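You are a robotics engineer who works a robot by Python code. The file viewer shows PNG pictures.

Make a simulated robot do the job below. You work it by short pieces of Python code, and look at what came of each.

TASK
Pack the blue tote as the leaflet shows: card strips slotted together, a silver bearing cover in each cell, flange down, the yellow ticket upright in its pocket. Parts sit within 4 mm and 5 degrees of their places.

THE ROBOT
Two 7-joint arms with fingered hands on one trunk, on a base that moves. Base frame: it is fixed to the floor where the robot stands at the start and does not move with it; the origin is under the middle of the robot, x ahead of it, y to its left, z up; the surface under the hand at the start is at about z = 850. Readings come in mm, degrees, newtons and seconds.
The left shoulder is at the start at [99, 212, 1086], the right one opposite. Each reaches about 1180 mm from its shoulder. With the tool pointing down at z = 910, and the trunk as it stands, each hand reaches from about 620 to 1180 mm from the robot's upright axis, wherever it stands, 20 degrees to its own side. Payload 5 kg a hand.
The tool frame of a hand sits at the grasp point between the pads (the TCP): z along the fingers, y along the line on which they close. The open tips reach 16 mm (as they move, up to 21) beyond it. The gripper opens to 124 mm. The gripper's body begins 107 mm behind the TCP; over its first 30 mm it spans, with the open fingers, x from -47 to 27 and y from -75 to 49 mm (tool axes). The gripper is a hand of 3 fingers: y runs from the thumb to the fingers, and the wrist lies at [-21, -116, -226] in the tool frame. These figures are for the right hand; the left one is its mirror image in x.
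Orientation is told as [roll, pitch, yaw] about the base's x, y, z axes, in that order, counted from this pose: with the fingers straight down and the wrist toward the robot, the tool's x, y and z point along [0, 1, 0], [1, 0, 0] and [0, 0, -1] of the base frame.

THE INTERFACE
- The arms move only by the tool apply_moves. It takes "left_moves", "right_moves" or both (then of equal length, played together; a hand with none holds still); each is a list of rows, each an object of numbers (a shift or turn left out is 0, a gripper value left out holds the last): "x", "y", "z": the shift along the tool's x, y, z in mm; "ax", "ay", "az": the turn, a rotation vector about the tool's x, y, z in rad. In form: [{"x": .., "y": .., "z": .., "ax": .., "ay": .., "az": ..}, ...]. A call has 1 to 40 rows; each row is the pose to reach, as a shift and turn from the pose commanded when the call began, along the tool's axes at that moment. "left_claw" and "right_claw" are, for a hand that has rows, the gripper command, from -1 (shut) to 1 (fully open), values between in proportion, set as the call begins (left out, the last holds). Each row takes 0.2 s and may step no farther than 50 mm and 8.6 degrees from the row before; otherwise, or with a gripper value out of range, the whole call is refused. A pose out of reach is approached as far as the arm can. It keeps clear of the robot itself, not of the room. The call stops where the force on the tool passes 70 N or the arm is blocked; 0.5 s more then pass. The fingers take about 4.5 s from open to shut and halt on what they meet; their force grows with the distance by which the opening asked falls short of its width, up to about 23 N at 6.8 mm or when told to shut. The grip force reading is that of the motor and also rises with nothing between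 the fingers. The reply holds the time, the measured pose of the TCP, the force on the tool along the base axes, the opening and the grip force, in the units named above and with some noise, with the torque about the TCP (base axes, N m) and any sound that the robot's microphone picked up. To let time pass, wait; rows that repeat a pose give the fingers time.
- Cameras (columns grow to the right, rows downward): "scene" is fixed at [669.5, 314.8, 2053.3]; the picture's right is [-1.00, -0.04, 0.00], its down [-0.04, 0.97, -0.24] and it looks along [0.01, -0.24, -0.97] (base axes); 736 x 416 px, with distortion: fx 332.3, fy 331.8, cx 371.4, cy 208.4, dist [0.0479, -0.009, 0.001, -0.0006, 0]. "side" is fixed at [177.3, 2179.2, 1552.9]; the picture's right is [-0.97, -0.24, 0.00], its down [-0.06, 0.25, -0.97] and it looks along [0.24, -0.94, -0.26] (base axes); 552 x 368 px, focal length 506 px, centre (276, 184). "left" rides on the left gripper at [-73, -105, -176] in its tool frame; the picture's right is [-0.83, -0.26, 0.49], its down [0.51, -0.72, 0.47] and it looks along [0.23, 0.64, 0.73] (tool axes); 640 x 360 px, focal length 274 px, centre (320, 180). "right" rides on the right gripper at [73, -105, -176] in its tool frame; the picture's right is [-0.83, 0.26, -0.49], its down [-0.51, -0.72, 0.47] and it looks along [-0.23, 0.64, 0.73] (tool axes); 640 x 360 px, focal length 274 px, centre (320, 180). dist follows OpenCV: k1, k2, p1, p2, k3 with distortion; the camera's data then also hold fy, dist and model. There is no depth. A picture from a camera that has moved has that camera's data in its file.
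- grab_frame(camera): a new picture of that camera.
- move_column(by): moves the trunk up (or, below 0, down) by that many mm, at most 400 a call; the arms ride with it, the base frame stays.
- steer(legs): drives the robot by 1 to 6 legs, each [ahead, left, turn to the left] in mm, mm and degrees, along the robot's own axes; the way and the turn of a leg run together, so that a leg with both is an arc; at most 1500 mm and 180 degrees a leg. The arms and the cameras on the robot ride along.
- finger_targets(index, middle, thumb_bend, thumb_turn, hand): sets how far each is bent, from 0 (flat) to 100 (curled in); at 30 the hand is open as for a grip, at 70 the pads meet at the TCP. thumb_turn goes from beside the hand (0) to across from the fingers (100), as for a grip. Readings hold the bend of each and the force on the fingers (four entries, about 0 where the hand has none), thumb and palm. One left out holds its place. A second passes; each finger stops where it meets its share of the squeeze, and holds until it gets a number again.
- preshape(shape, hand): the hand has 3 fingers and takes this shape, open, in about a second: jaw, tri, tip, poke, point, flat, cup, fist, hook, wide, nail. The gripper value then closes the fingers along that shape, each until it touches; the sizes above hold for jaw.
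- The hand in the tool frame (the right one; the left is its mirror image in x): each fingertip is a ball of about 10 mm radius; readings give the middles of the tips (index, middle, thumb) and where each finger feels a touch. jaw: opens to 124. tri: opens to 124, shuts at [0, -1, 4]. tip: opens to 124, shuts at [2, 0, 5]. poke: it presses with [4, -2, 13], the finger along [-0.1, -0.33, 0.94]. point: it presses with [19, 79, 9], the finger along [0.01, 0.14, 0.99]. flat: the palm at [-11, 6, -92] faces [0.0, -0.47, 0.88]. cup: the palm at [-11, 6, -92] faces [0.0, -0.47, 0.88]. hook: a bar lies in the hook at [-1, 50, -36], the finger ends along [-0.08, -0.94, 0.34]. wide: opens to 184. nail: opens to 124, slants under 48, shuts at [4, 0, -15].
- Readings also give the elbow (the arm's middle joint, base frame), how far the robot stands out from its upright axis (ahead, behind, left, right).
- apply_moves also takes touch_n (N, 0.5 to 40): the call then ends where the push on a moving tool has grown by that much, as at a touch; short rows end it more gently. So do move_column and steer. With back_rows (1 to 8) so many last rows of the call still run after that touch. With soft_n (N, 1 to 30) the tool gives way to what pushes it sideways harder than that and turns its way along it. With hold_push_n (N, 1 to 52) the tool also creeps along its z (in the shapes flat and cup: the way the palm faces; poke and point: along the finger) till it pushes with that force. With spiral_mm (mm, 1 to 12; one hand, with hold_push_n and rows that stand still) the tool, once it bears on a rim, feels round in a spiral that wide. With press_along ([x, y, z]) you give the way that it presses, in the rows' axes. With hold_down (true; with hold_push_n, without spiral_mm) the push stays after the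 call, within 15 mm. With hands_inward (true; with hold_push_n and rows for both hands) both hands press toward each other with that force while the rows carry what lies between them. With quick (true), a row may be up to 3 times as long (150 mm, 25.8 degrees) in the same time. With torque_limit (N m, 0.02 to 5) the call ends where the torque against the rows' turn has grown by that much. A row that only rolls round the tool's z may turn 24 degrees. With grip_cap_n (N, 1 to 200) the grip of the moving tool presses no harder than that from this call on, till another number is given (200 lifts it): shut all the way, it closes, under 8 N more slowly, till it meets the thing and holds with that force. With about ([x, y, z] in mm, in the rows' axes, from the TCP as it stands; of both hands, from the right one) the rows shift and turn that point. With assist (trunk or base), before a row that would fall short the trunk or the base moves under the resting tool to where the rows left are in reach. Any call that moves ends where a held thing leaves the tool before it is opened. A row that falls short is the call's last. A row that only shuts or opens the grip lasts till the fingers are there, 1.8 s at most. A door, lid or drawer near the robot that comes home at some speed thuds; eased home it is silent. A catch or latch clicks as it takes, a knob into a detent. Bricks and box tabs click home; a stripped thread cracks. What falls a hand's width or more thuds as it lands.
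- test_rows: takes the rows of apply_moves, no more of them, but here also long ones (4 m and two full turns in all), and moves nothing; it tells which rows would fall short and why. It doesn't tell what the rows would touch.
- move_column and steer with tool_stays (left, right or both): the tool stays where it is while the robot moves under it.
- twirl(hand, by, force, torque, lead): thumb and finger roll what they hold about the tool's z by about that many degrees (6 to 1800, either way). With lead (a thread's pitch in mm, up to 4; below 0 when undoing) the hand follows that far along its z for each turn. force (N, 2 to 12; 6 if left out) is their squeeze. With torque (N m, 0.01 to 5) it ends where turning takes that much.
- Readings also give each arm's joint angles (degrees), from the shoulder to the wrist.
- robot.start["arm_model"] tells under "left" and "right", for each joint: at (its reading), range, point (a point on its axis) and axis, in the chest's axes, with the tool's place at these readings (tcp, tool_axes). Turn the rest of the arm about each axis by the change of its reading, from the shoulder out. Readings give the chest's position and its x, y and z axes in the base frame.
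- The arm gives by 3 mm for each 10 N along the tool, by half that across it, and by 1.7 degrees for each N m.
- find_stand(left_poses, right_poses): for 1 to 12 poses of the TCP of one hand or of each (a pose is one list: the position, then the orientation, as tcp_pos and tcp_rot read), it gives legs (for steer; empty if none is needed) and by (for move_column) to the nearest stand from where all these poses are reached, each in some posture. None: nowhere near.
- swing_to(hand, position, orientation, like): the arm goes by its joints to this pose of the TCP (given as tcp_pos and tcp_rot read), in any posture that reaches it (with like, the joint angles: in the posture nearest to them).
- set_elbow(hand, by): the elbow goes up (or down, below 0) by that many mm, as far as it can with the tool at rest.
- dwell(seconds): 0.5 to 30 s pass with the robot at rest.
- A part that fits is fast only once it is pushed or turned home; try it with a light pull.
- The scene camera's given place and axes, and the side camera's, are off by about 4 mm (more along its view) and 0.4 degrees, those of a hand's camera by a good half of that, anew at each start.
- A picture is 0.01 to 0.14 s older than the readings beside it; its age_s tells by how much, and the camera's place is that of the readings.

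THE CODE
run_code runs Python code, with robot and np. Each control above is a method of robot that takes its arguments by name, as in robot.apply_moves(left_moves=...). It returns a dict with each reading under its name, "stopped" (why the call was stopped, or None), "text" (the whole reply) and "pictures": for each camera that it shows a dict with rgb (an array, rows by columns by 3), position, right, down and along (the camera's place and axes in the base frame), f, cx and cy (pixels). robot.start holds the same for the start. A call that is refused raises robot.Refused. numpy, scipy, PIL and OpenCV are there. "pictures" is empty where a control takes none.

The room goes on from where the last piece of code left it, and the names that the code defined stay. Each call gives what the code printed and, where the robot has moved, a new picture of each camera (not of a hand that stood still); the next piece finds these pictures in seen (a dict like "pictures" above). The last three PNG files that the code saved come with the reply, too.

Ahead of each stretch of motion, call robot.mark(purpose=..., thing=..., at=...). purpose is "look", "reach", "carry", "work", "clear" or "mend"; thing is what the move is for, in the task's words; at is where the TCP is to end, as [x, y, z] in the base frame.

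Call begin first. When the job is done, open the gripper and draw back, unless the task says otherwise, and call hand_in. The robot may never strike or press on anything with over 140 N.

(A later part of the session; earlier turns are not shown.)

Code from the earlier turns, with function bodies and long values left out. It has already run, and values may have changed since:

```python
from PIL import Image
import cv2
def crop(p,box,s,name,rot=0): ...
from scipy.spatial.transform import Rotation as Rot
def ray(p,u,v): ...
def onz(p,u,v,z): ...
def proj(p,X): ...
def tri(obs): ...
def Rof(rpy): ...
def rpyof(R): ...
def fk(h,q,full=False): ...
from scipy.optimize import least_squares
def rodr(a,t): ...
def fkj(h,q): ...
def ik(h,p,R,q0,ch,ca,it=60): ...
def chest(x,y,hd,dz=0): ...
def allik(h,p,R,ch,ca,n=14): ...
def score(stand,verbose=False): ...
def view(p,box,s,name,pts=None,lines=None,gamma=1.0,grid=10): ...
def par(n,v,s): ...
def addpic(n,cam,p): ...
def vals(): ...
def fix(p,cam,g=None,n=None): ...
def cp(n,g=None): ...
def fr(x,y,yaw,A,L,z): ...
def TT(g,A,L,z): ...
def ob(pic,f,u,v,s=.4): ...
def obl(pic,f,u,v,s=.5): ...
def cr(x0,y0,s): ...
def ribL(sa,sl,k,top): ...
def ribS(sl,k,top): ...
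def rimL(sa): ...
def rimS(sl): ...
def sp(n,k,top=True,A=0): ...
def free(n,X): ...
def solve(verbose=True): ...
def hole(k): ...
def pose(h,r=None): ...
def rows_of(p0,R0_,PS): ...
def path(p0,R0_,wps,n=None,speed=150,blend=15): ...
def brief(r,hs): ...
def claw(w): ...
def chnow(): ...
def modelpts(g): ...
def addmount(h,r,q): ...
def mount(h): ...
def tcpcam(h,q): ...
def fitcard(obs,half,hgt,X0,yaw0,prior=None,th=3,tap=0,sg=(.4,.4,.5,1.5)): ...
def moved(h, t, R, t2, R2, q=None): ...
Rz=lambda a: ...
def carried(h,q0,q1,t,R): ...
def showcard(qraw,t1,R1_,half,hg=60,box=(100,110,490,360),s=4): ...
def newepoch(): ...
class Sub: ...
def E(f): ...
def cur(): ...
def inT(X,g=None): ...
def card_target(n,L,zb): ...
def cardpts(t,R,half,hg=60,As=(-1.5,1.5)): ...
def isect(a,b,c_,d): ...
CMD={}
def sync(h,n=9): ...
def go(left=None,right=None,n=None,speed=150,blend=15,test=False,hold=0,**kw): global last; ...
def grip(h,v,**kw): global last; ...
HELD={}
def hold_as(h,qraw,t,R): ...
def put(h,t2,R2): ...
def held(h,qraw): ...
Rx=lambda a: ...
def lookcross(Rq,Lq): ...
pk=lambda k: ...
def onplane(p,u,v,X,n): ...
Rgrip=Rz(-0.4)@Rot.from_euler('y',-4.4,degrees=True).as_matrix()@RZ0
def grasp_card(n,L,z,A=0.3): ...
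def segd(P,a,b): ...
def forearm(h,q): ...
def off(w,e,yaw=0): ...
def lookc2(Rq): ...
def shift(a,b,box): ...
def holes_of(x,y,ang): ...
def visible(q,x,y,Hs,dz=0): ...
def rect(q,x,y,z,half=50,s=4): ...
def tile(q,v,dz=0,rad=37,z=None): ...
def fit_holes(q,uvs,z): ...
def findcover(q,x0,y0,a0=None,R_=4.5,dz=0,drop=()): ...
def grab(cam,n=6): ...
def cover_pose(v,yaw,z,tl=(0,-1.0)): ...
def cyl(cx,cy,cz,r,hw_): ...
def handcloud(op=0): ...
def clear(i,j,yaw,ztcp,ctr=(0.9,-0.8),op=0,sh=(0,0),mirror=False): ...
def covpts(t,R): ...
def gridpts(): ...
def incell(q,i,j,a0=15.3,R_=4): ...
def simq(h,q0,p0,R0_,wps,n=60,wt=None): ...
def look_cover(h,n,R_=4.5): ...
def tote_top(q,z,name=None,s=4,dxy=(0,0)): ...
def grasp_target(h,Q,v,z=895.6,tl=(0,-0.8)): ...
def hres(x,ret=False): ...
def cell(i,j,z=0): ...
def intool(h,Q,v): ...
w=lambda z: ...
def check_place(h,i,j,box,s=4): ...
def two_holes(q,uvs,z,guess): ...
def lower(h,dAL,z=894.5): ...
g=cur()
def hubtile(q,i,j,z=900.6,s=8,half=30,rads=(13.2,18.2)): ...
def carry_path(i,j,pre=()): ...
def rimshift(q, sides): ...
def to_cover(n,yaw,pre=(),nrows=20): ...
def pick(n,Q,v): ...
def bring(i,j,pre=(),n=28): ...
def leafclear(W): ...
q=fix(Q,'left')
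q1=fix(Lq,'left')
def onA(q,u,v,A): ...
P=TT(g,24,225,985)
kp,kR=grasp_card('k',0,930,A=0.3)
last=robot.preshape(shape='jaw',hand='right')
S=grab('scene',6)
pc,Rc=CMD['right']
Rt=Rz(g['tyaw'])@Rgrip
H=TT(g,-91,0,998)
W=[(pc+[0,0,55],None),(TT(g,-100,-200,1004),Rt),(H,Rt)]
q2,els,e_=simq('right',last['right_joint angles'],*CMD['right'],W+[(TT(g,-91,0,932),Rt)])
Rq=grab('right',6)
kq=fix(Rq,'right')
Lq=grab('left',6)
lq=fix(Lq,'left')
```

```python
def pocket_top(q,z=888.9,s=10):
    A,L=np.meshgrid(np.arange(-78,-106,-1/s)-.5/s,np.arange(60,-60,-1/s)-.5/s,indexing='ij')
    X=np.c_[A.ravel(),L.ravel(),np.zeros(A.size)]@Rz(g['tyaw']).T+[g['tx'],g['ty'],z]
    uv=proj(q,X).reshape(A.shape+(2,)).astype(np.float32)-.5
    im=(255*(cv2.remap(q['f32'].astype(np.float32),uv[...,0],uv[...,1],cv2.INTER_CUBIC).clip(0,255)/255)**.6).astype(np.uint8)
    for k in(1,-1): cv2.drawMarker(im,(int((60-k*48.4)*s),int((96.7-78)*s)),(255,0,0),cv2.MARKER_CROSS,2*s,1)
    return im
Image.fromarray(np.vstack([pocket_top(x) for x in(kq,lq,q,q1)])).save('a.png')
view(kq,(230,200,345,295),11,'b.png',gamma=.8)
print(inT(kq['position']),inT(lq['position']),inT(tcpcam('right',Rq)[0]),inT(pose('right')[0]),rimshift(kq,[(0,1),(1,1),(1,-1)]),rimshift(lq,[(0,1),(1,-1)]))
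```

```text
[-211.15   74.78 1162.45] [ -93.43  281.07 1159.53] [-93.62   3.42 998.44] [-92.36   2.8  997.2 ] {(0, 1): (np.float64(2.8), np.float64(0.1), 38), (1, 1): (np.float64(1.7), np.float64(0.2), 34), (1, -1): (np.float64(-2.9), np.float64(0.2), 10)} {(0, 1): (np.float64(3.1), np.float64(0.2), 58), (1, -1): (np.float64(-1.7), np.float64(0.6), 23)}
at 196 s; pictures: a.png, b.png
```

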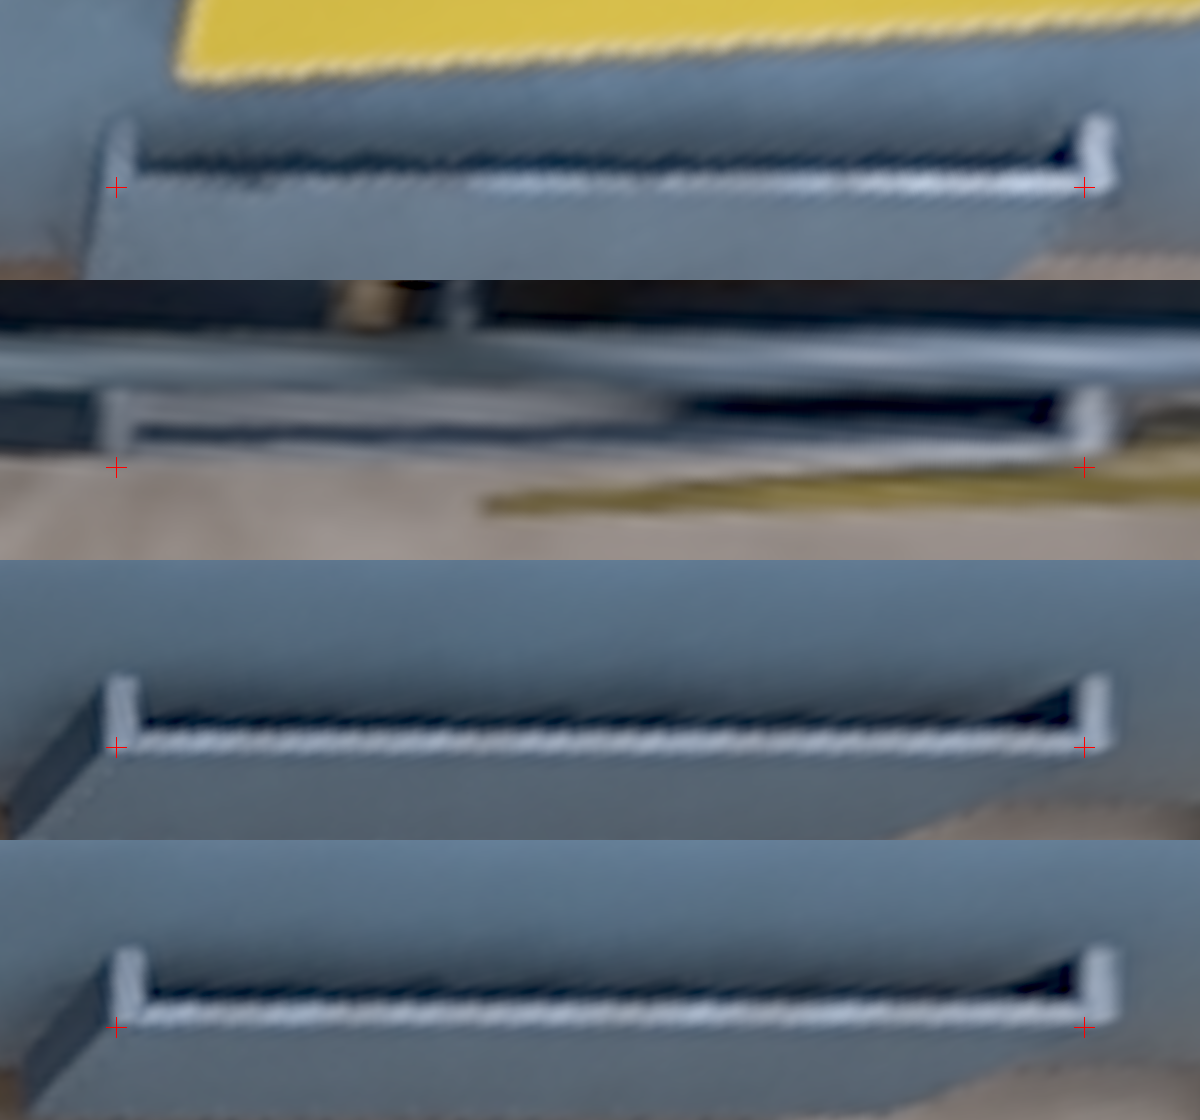

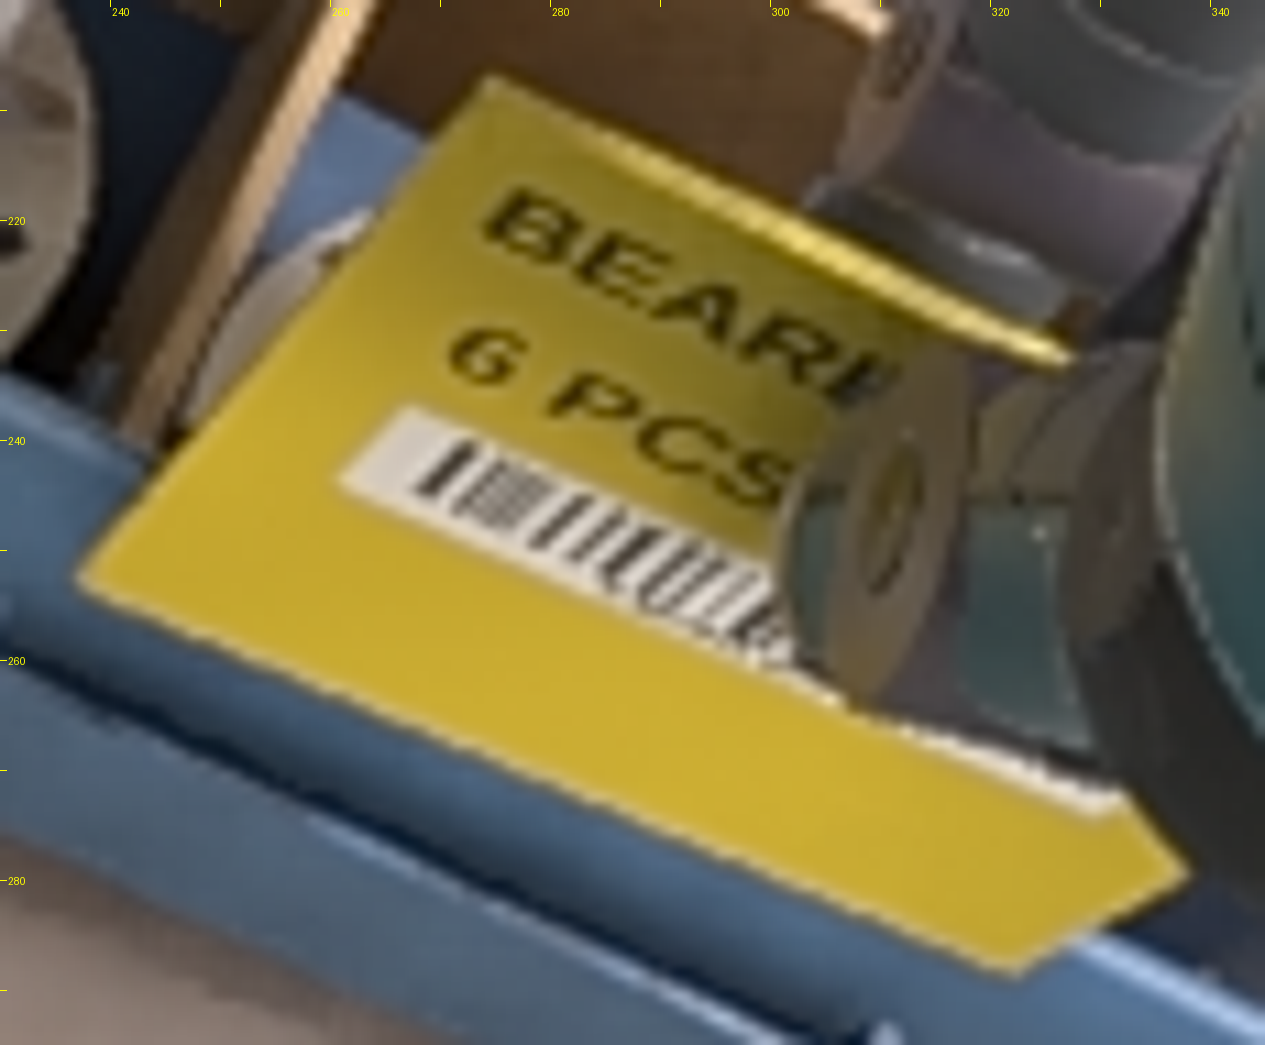

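```python
def shifted(q,dA,dL,dz=0):
    o=dict(q);o['position']=np.array(q['position'])+Rz(g['tyaw'])@[dA,dL,dz];return o
def fitk(P,Ln,X0,prior=None):
    def Tm(x): return x[:3],Rz(g['tyaw'])@Rot.from_euler('xyz',x[3:6],degrees=True).as_matrix()
    def pt(x,c): t,R=Tm(x);return t+R@np.array([c[0]*(2+x[8])/2,c[1]*(45+x[6]),c[2]*(80+x[7])])
    def res(x):
        o=[(proj(q,pt(x,c))[0]-uv)/s for q,c,uv,s in P]
        for q,c1,c2,uv,s in Ln:
            a=proj(q,pt(x,c1))[0];b=proj(q,pt(x,c2))[0];d=(b-a)/np.linalg.norm(b-a);e=np.array(uv)-a;o.append([(d[0]*e[1]-d[1]*e[0])/s])
        o.append(x[6:]/np.array([.3,.5,.3]))
        if prior is not None: t,R=Tm(x);o.append([(R.T@(prior-t))[0]/1.0])
        return np.concatenate(o)
    s=least_squares(res,np.r_[X0,0,0,0,0,0,0]);e=np.sqrt(np.diag(np.linalg.inv(s.jac.T@s.jac)))
    print('card',inT(s.x[:3]),s.x[3:],'\n ±',e,'\n res',s.fun);return Tm(s.x)
lq2=shifted(lq,-1.6,-.5);pR,RR=tcpcam('right',Rq)
PR=[(kq,(1,1,1),(274.4,206.5),.3),(kq,(-1,1,0),(236.7,252.6),.3),(kq,(-1,-1,0),(322.1,289.0),.3)]
LR=[(kq,(-1,-1,0),(-1,-1,1),(338.3,279.6),.3),(kq,(1,1,1),(1,-1,1),(327.7,232.0),.3)]
pri=pR+RR@[1,-2.0,4.5]
fitk(PR,LR,TT(g,-96,0,925),pri)
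t,R=fitk(PR+[(lq2,(0,1,0),(485.1,83.8),.5)],LR+[(lq2,(-1,1,0),(-1,1,1),(473.8,0),.5)],TT(g,-96,0,925),pri)
print([inT(x) for x in cardpts(t,R,45,80,(0,))])
view(lq2,(450,0,510,130),8,'b.png',cardpts(t,R,45,80,(-1,1)),gamma=.6)
```

```text
card [-98.98   1.7  925.67] [-0.    2.8   3.47  0.13 -0.    0.  ] 
 ± [0.49 0.52 1.14 0.23 0.4  0.25 0.24 0.49 0.3 ] 
 res [ 0.37 -1.1   0.14  0.66  0.17 -0.48  0.23 -1.18  0.42 -0.    0.01  0.53]
card [-98.59   1.49 924.97] [-0.03  2.76  3.42  0.21  0.15  0.08] 
 ± [0.25 0.26 0.45 0.23 0.22 0.23 0.19 0.43 0.25] 
 res [ 0.26 -1.1   0.35  0.54  0.05 -0.48  0.23 -0.3   0.28 -1.32  0.08  0.71
  0.29  0.26  0.18]
[array([-101.28,   46.41,  924.95]), array([ -97.43,   46.69, 1004.86]), array([-95.91, -43.43, 925.  ]), array([ -92.07,  -43.15, 1004.91])]
at 196 s; pictures: b.png
```

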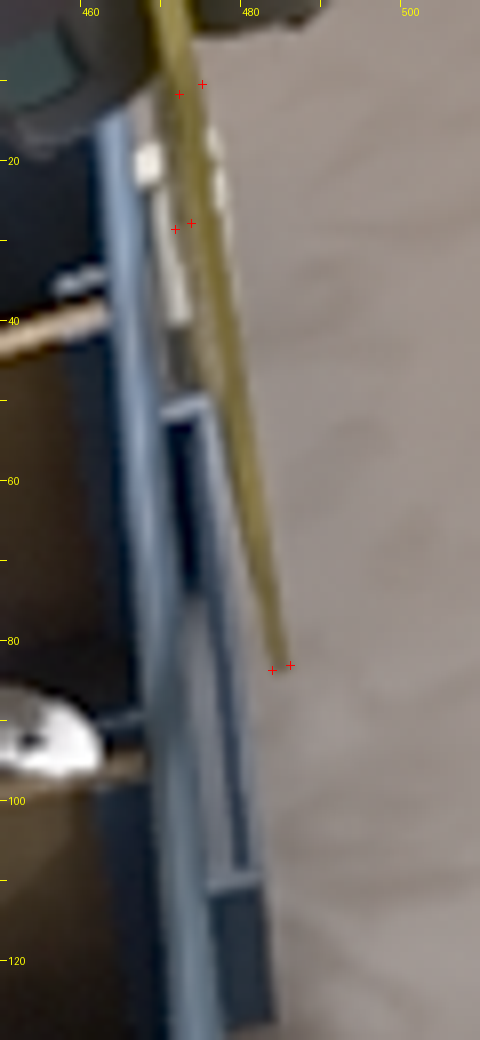

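```python
hold_as('right',Rq,t,R)
pt_,Rt_=put('right',TT(g,-92.9,-0.9,895),Rz(g['tyaw']+0.2))
pc,Rc=CMD['right'];tgt=(pc+pt_-pR,Rt_@RR.T@Rc);print(inT(tgt[0]),rpyof(tgt[1]))
go(right=[tgt],n=8,touch_n=2.5)
Rq=grab('right',6);kq=fix(Rq,'right');Lq=grab('left',6);lq=fix(Lq,'left');lq2=shifted(lq,-1.6,-.5)
t,R=held('right',Rq);print([inT(x) for x in cardpts(t,R,45,80,(0,))])
view(kq,(215,190,365,310),8,'a.png',cardpts(t,R,45.2,80,(-1,)),gamma=.7)
view(lq2,(445,0,505,135),8,'b.png',cardpts(t,R,45,80,(-1,1)),gamma=.6)
Image.fromarray(np.vstack([pocket_top(x) for x in(kq,lq2)])).save('c.png')
```

```text
[-88.75  -2.73 968.19] [  0.22  -7.15 -18.21]
t 197.5 stopped None
  right tcp_pos=[500.4, -41.8, 968.1] tcp_rot=[0.4, -7.0, -18.0] wrist_force=[0.3, 0.1, -0.2] ft_torque=[-0.01, 0.0, 0.01] grip_width=0.1 gripper_force=13.0 finger forces=[9.5, 3.1, 0.1, 0.0, 12.6, 0.0] fingertips=[[8.3, 5.7, 4.8], [-15.9, 8.0, 4.6], [0.7, -11.1, 2.4]] joint angles=[123.7, 30.5, -74.3, 133.9, 53.7, -102.9, 86.7] elbow=[240.5, -433.2, 1080.5]
  + right_touch: [[7.2, -0.7, 5.9], [-15.9, -0.4, 3.2], [1.2, -2.9, 4.2]]
  + right joints allow a turn about the tool's z of: [90.0, -260.0]
  err [-1.   -0.15 -0.09] [0.22 0.09 0.24]
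[array([-91.45,  40.64, 894.5 ]), array([-91.34,  40.54, 974.5 ]), array([-91.51, -49.36, 894.39]), array([-91.4 , -49.46, 974.39])]
at 198 s; pictures: scene, right, side, a.png, b.png, c.png
```

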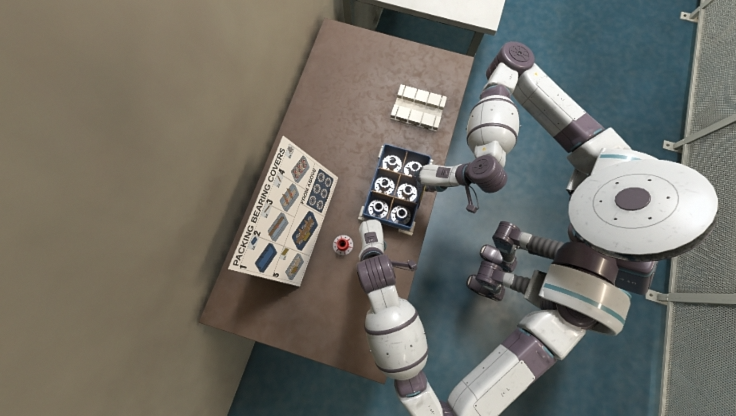

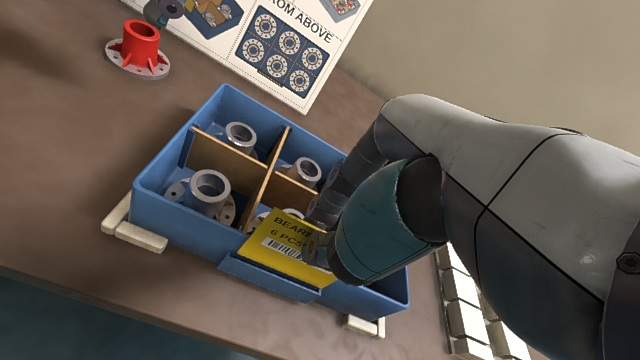

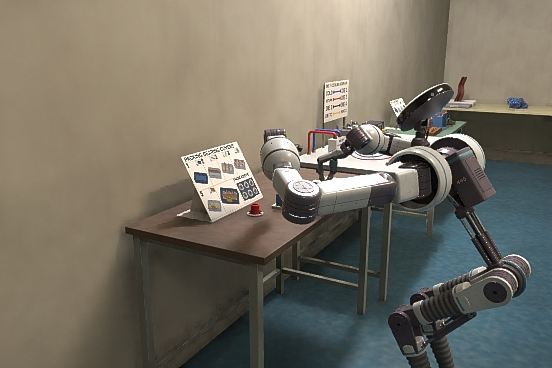

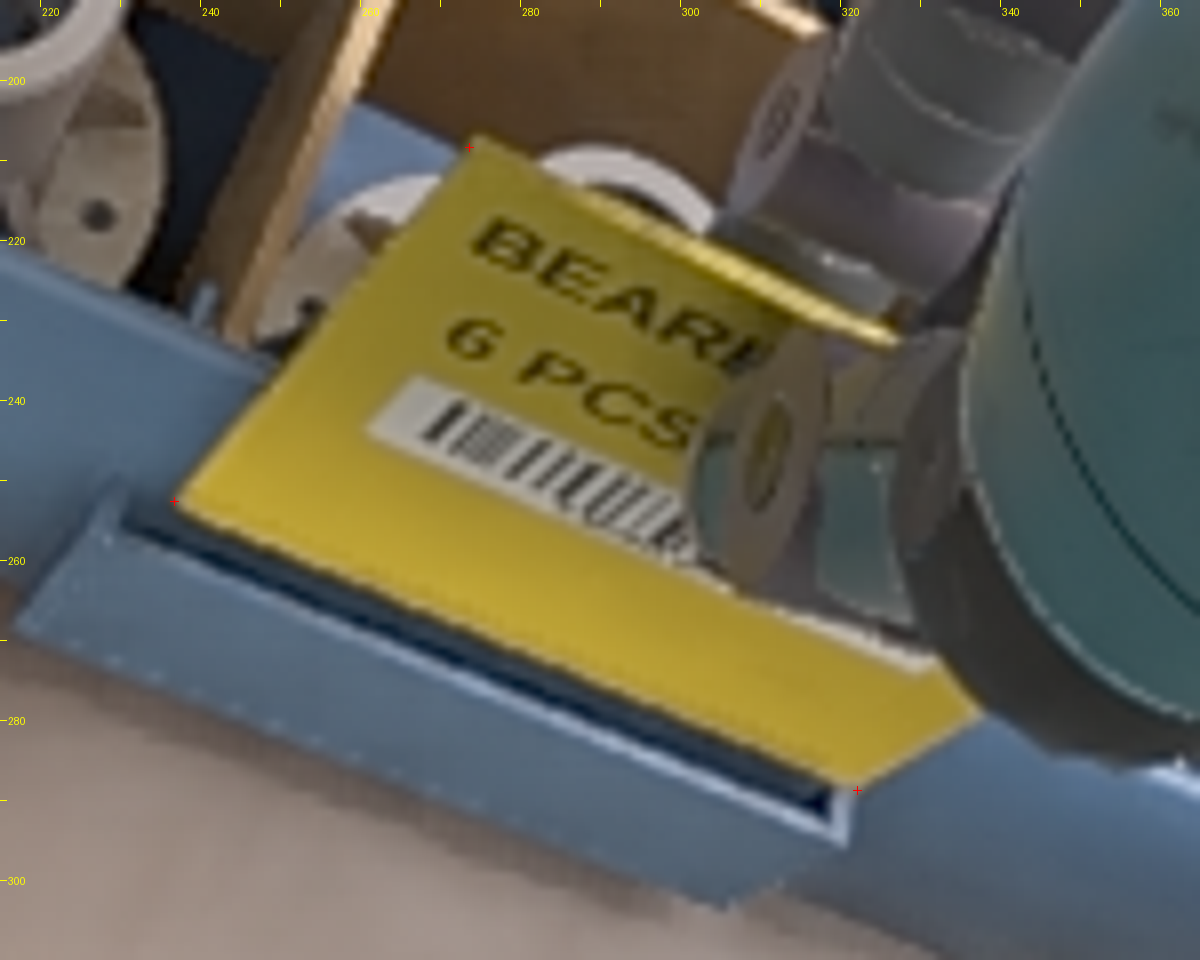

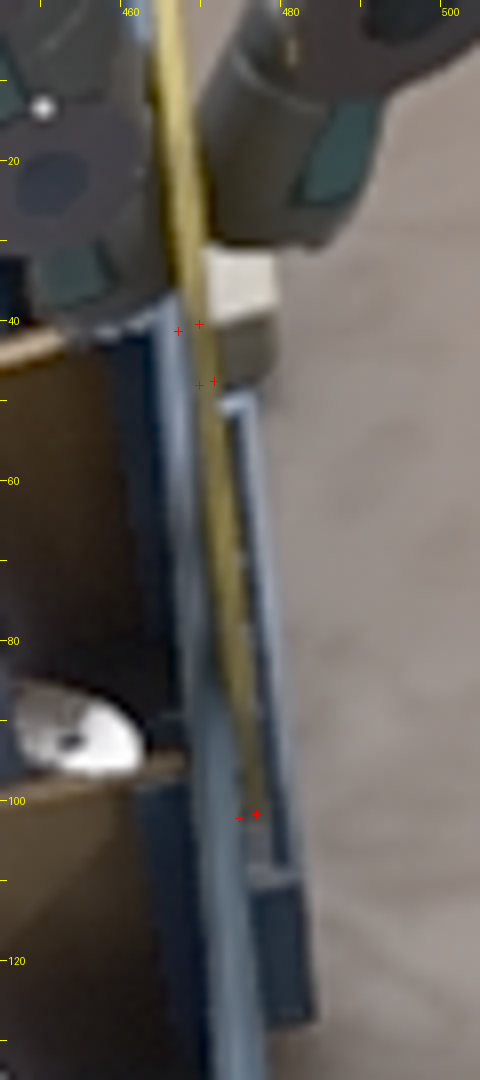

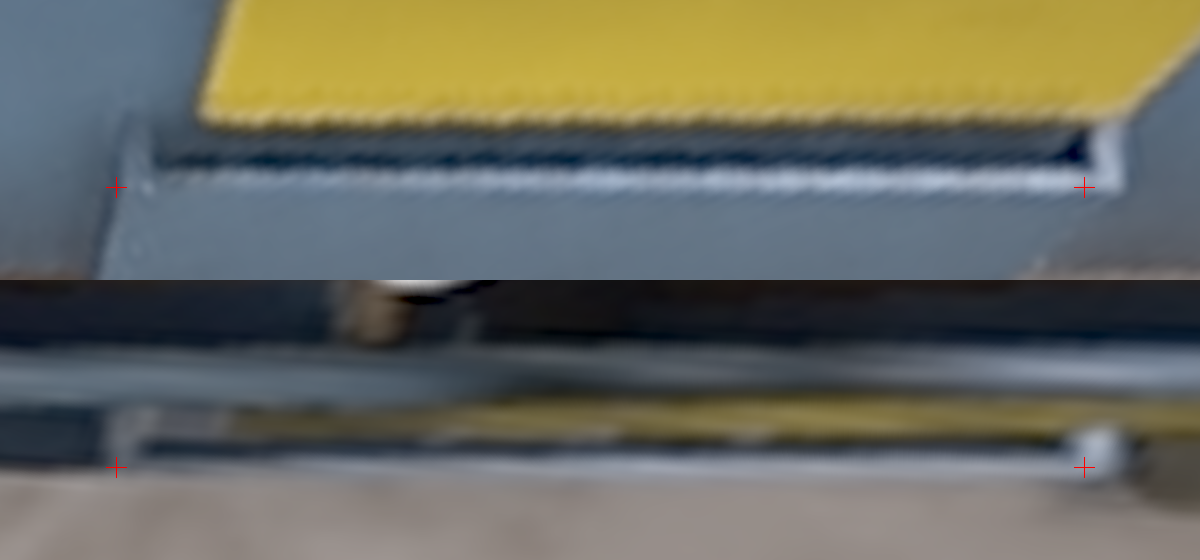

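```python
def kcheck():
    global Rq,kq,Lq,lq,lq2,t,R
    Rq=grab('right',6);kq=fix(Rq,'right');Lq=grab('left',6);lq=fix(Lq,'left');lq2=shifted(lq,-1.6,-.5)
    t,R=held('right',Rq);print([inT(x) for x in cardpts(t,R,45,80,(0,))])
    view(kq,(215,190,365,310),8,'a.png',cardpts(t,R,45.2,80,(-1,)),gamma=.7)
    view(lq2,(445,0,505,135),8,'b.png',cardpts(t,R,45,80,(-1,1)),gamma=.6)
    Image.fromarray(np.vstack([pocket_top(x) for x in(kq,lq2)])).save('c.png')
pc,Rc=CMD['right']
go(right=[(pc+Rz(g['tyaw'])@[-.4,1.8,-3.2],Rc)],n=3,touch_n=2.0);kcheck()
```

```text
t 198.5 stopped None
  right tcp_pos=[501.5, -38.4, 964.3] tcp_rot=[0.3, -7.0, -18.0] wrist_force=[0.6, -0.3, -0.3] ft_torque=[-0.06, 0.01, -0.01] grip_width=0.1 gripper_force=13.2 finger forces=[9.5, 3.1, 0.0, 0.0, 12.7, 0.1] fingertips=[[8.3, 5.7, 4.8], [-15.9, 8.0, 4.6], [0.7, -11.1, 2.4]] joint angles=[123.4, 30.4, -74.6, 134.0, 53.2, -102.9, 86.9] elbow=[240.6, -431.8, 1077.7]
  + right_touch: [[6.5, -1.5, 5.3], [-15.6, 0.0, 3.2], [1.0, -3.1, 4.0]]
  + right joints allow a turn about the tool's z of: [90.0, -260.0]
  err [ 0.03  1.41 -0.69] [0.12 0.12 0.22]
[array([-93.45,  43.42, 890.12]), array([-93.22,  43.27, 970.12]), array([-93.44, -46.58, 889.96]), array([-93.22, -46.73, 969.96])]
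at 198 s; pictures: scene, right, side, a.png, b.png, c.png
```

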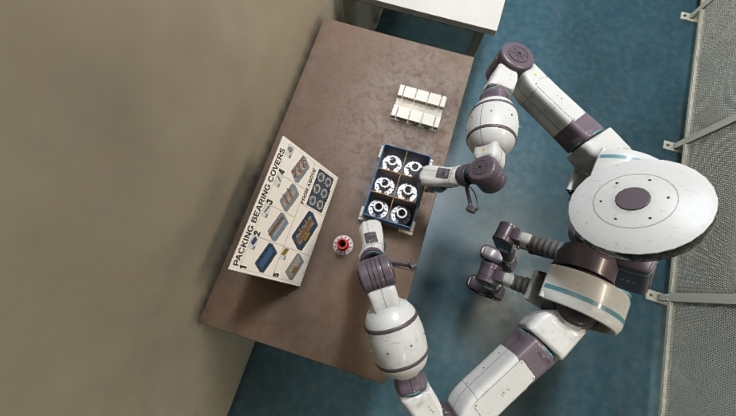

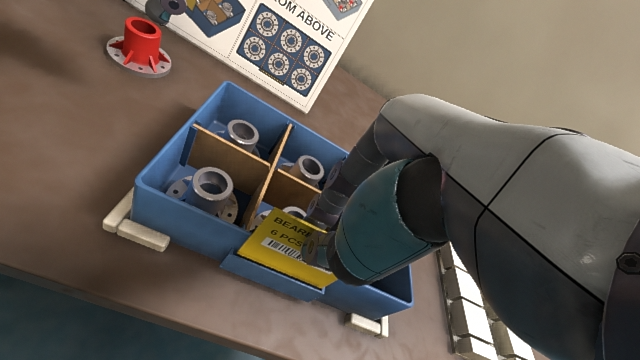

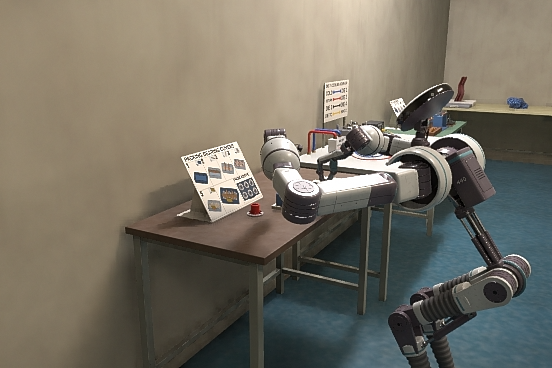

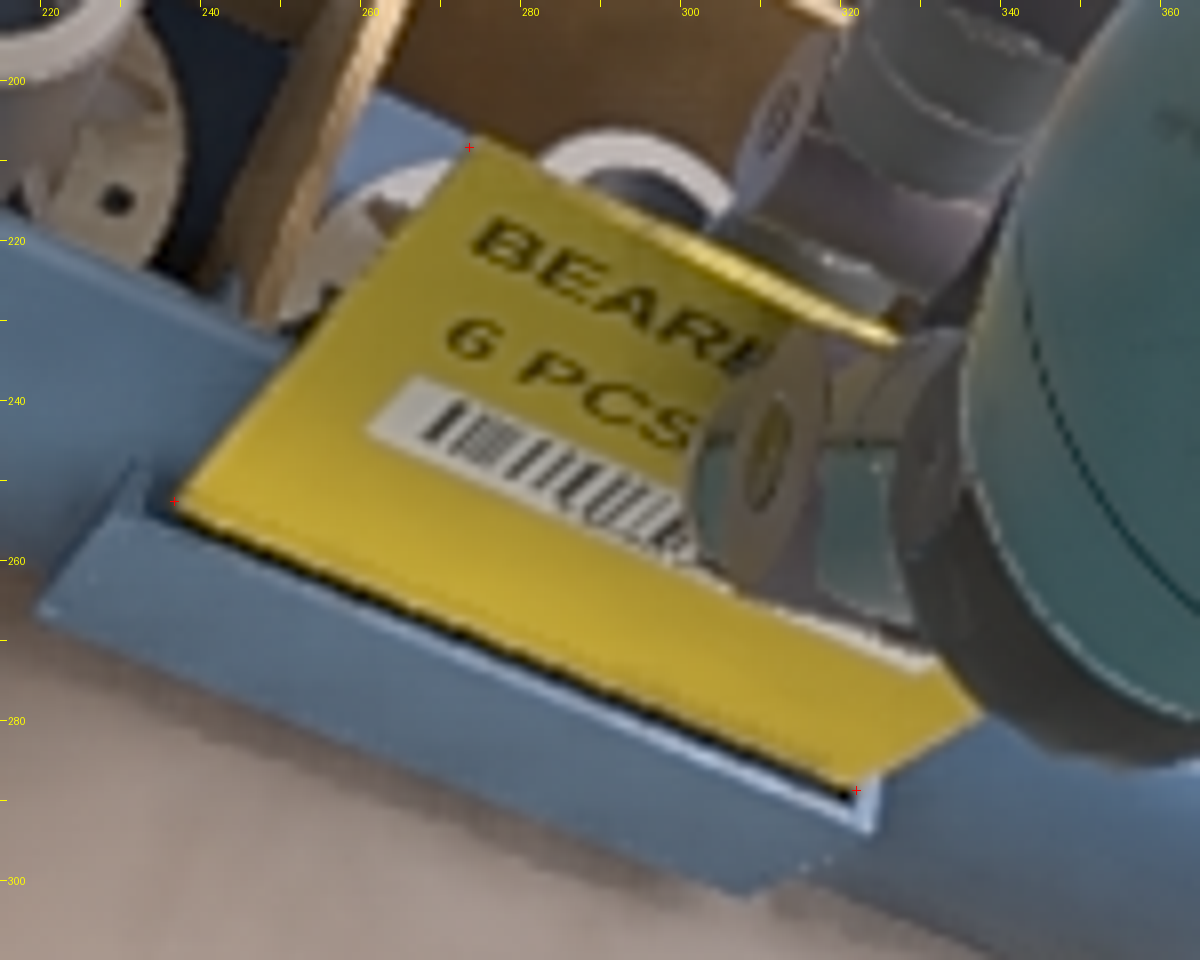

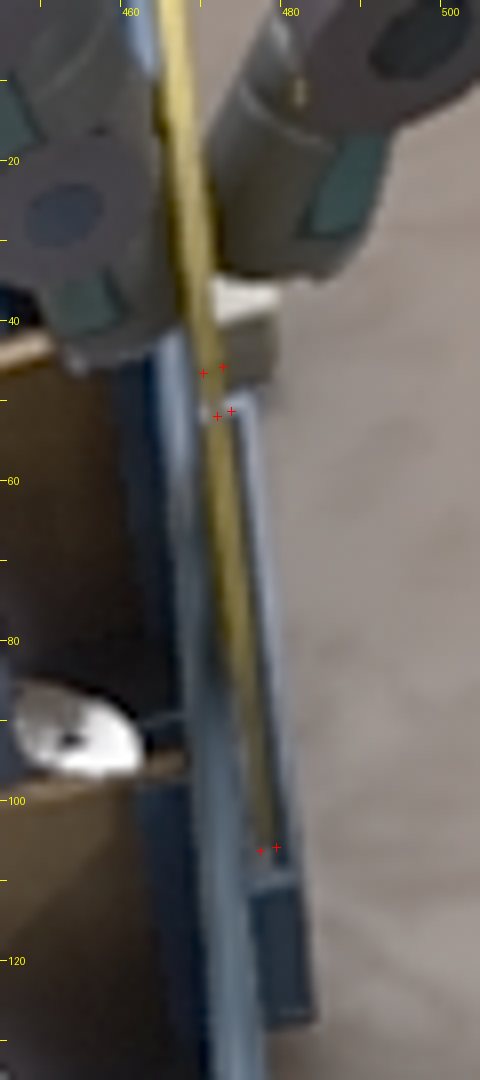

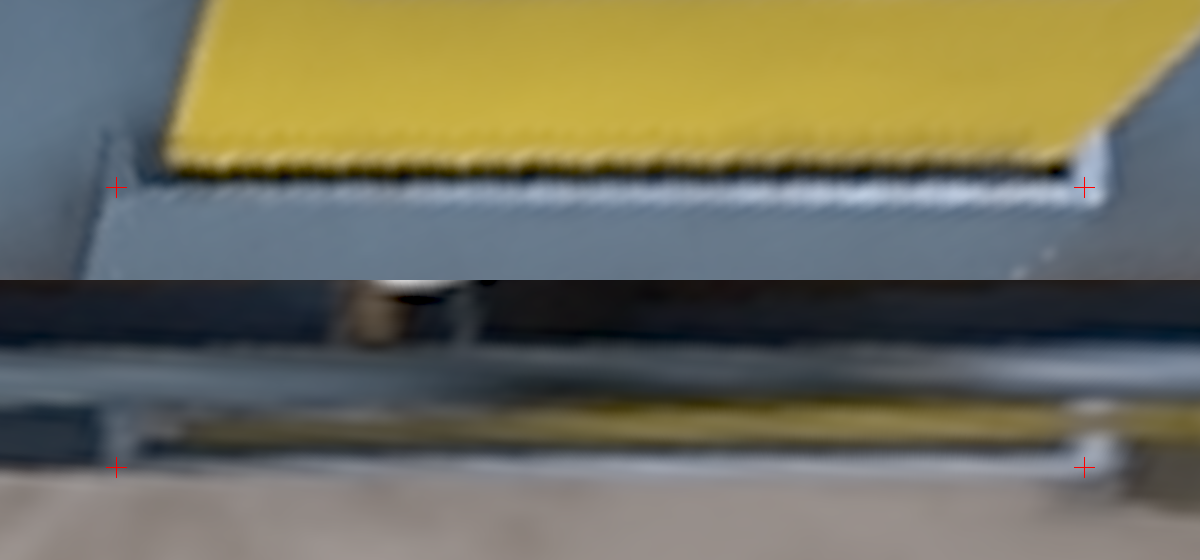

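```python
pc,Rc=CMD['right'];Rg=Rz(g['tyaw'])
go(right=[(pc+Rg@[.5,1.0,-1.5],Rc),(pc+Rg@[.6,1.2,-33],Rc)],n=10,blend=.6,touch_n=2.0);kcheck()
```

```text
t 201.0 stopped stopped in row 10 (right hand): the force on the tool changed by as much as was asked; the commanded pose now lies on the row's line, as far along as the tool got
  right tcp_pos=[501.4, -36.7, 935.7] tcp_rot=[0.3, -7.0, -18.0] wrist_force=[-1.1, 0.5, -0.2] ft_torque=[0.01, 0.01, -0.04] grip_width=0.1 gripper_force=12.9 finger forces=[10.5, 2.6, 0.0, 0.0, 13.7, 0.1] fingertips=[[9.0, 6.6, 6.0], [-15.1, 9.0, 5.1], [0.3, -10.1, 3.5]] joint angles=[121.4, 30.5, -77.1, 134.5, 49.8, -101.8, 87.8] elbow=[239.0, -431.7, 1064.2]
  + right_touch: [[9.7, -1.2, 4.9], [-16.0, 0.8, 4.2], [1.1, -1.5, 4.3]]
  + right joints allow a turn about the tool's z of: [80.0, -260.0]
  + stopped in row 10 (right hand): the force on the tool changed by as much as was asked; the commanded pose now lies on the row's line, as far along as the tool got
right cmd-meas [-0.14 -0.54 -1.25] [-0.08 -0.1  -0.04] rms 0.31925471056379445
[array([-92.08,  44.92, 861.62]), array([-91.98,  44.79, 941.62]), array([-92.27, -45.08, 861.48]), array([-92.18, -45.21, 941.48])]
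at 201 s; pictures: scene, right, side, a.png, b.png, c.png
```

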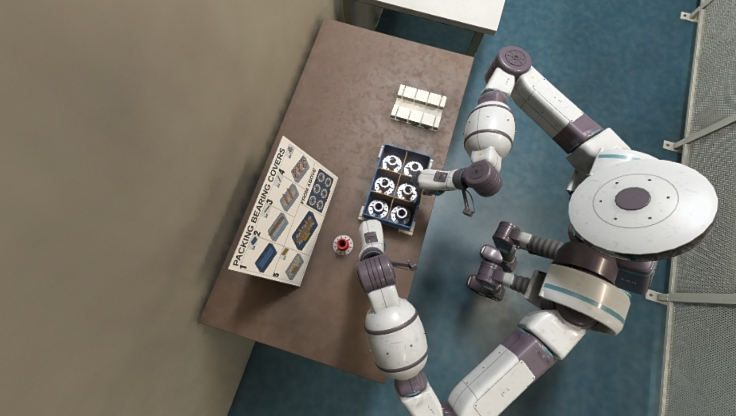

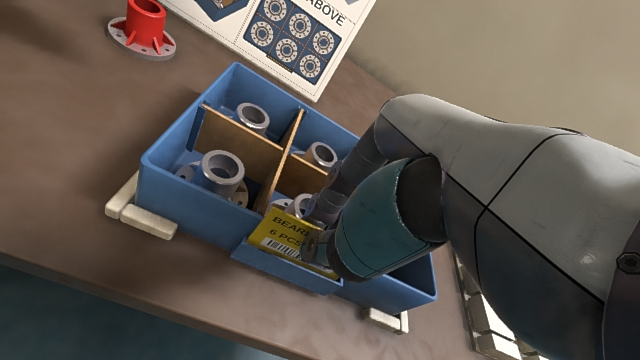

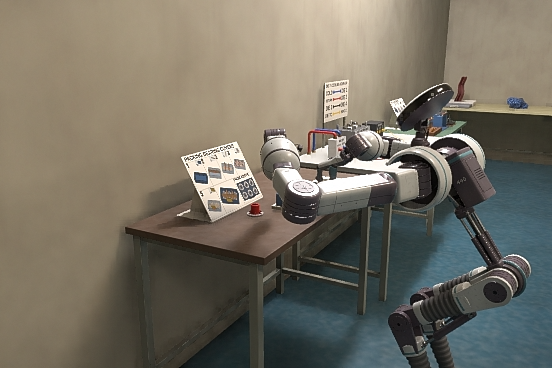

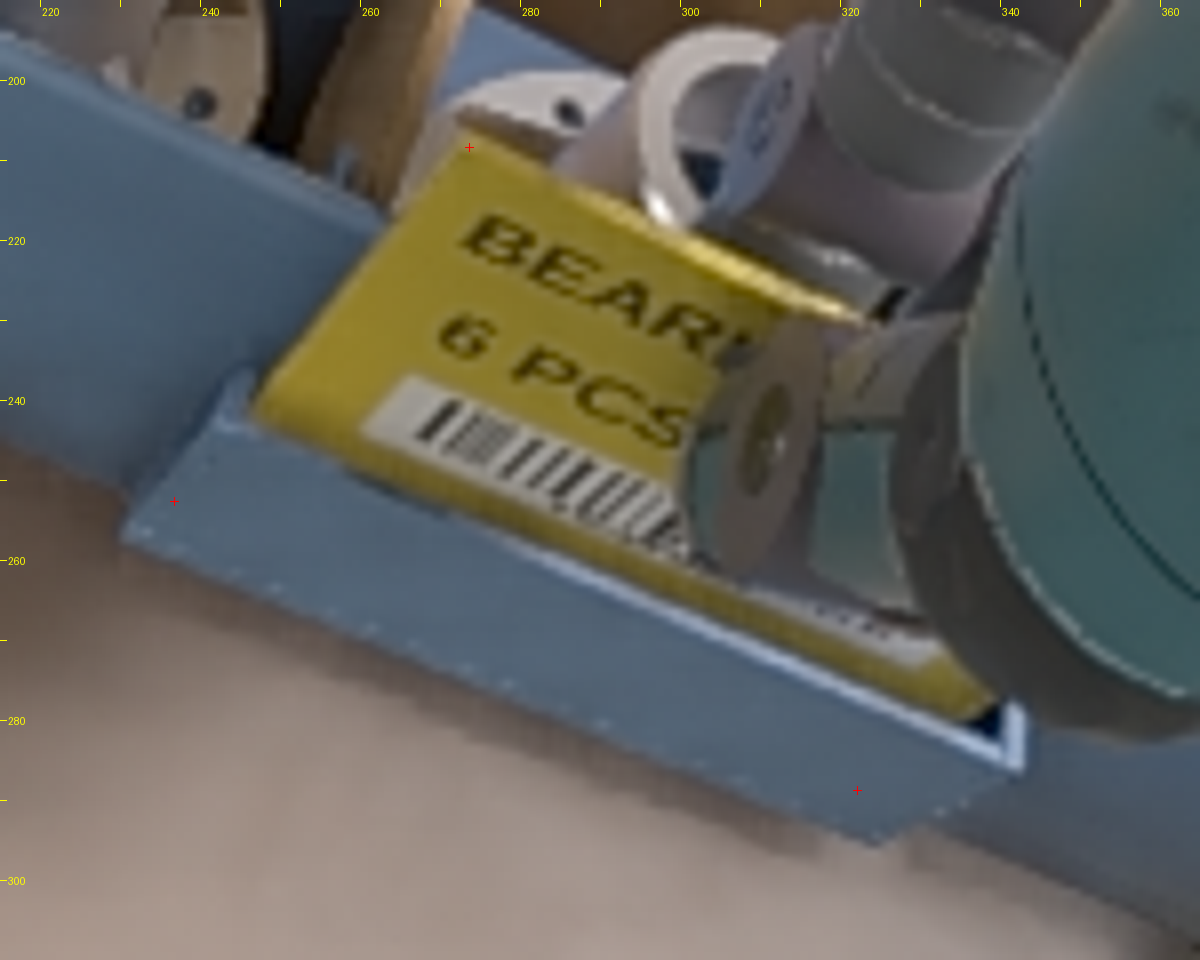

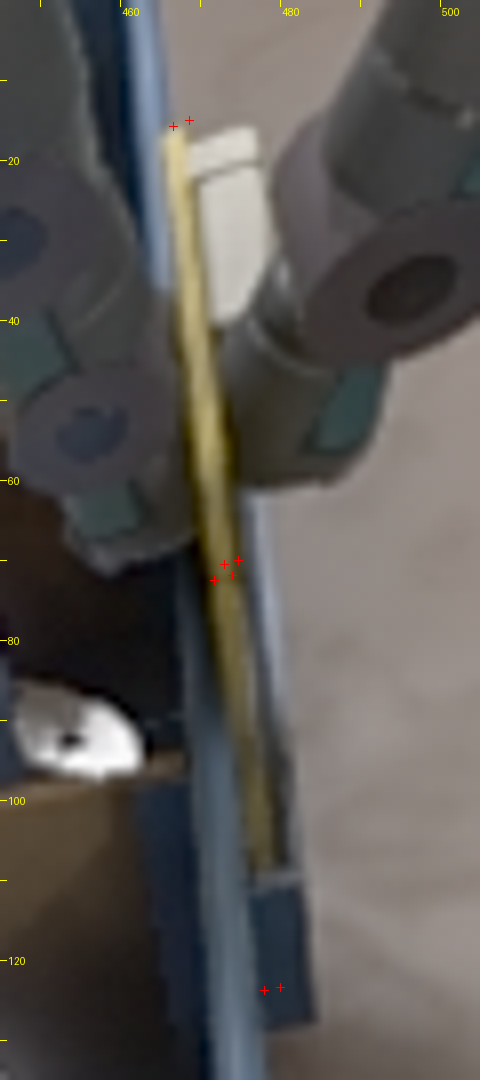

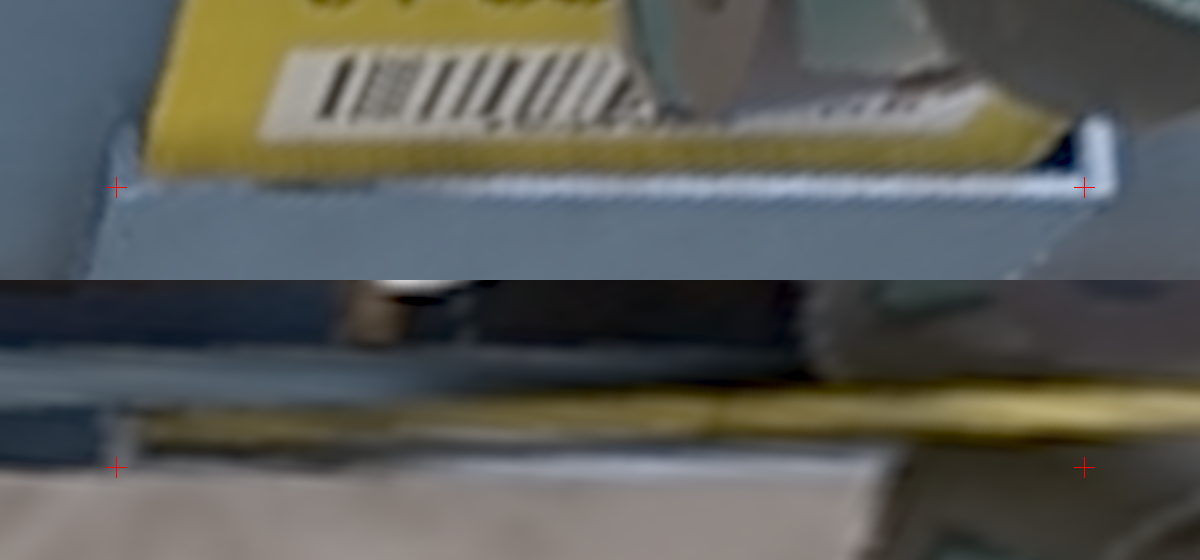

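```python
PRK=TT(g,-130,-190,1030)
robot.mark(purpose='clear',thing='yellow ticket',at=PRK.tolist())
grip('right',claw(20));kcheck()
```

```text
t 202.4 stopped None
  right tcp_pos=[501.6, -36.7, 935.5] tcp_rot=[0.3, -7.0, -18.0] wrist_force=[-0.7, 0.4, -0.4] ft_torque=[0.02, 0.01, 0.01] grip_width=21.5 gripper_force=0.0 finger forces=[0.0, 0.1, 0.0, 0.1, 0.0, 0.0] fingertips=[[9.0, 20.6, 5.3], [-15.4, 20.0, 5.5], [1.1, -21.5, 3.0]] joint angles=[121.4, 30.5, -77.1, 134.5, 49.8, -101.7, 87.7] elbow=[239.0, -431.7, 1064.2]
  + left_mean force: [-0.12, 0.13, 0.0]
  + right_mean force: [-0.15, 0.19, 0.59]
  + right joints allow a turn about the tool's z of: [80.0, -260.0]
[array([-91.87,  44.87, 861.36]), array([-91.79,  44.78, 941.36]), array([-91.98, -45.13, 861.25]), array([-91.9 , -45.22, 941.25])]
at 202 s; pictures: scene, right, side, a.png, b.png, c.png
```

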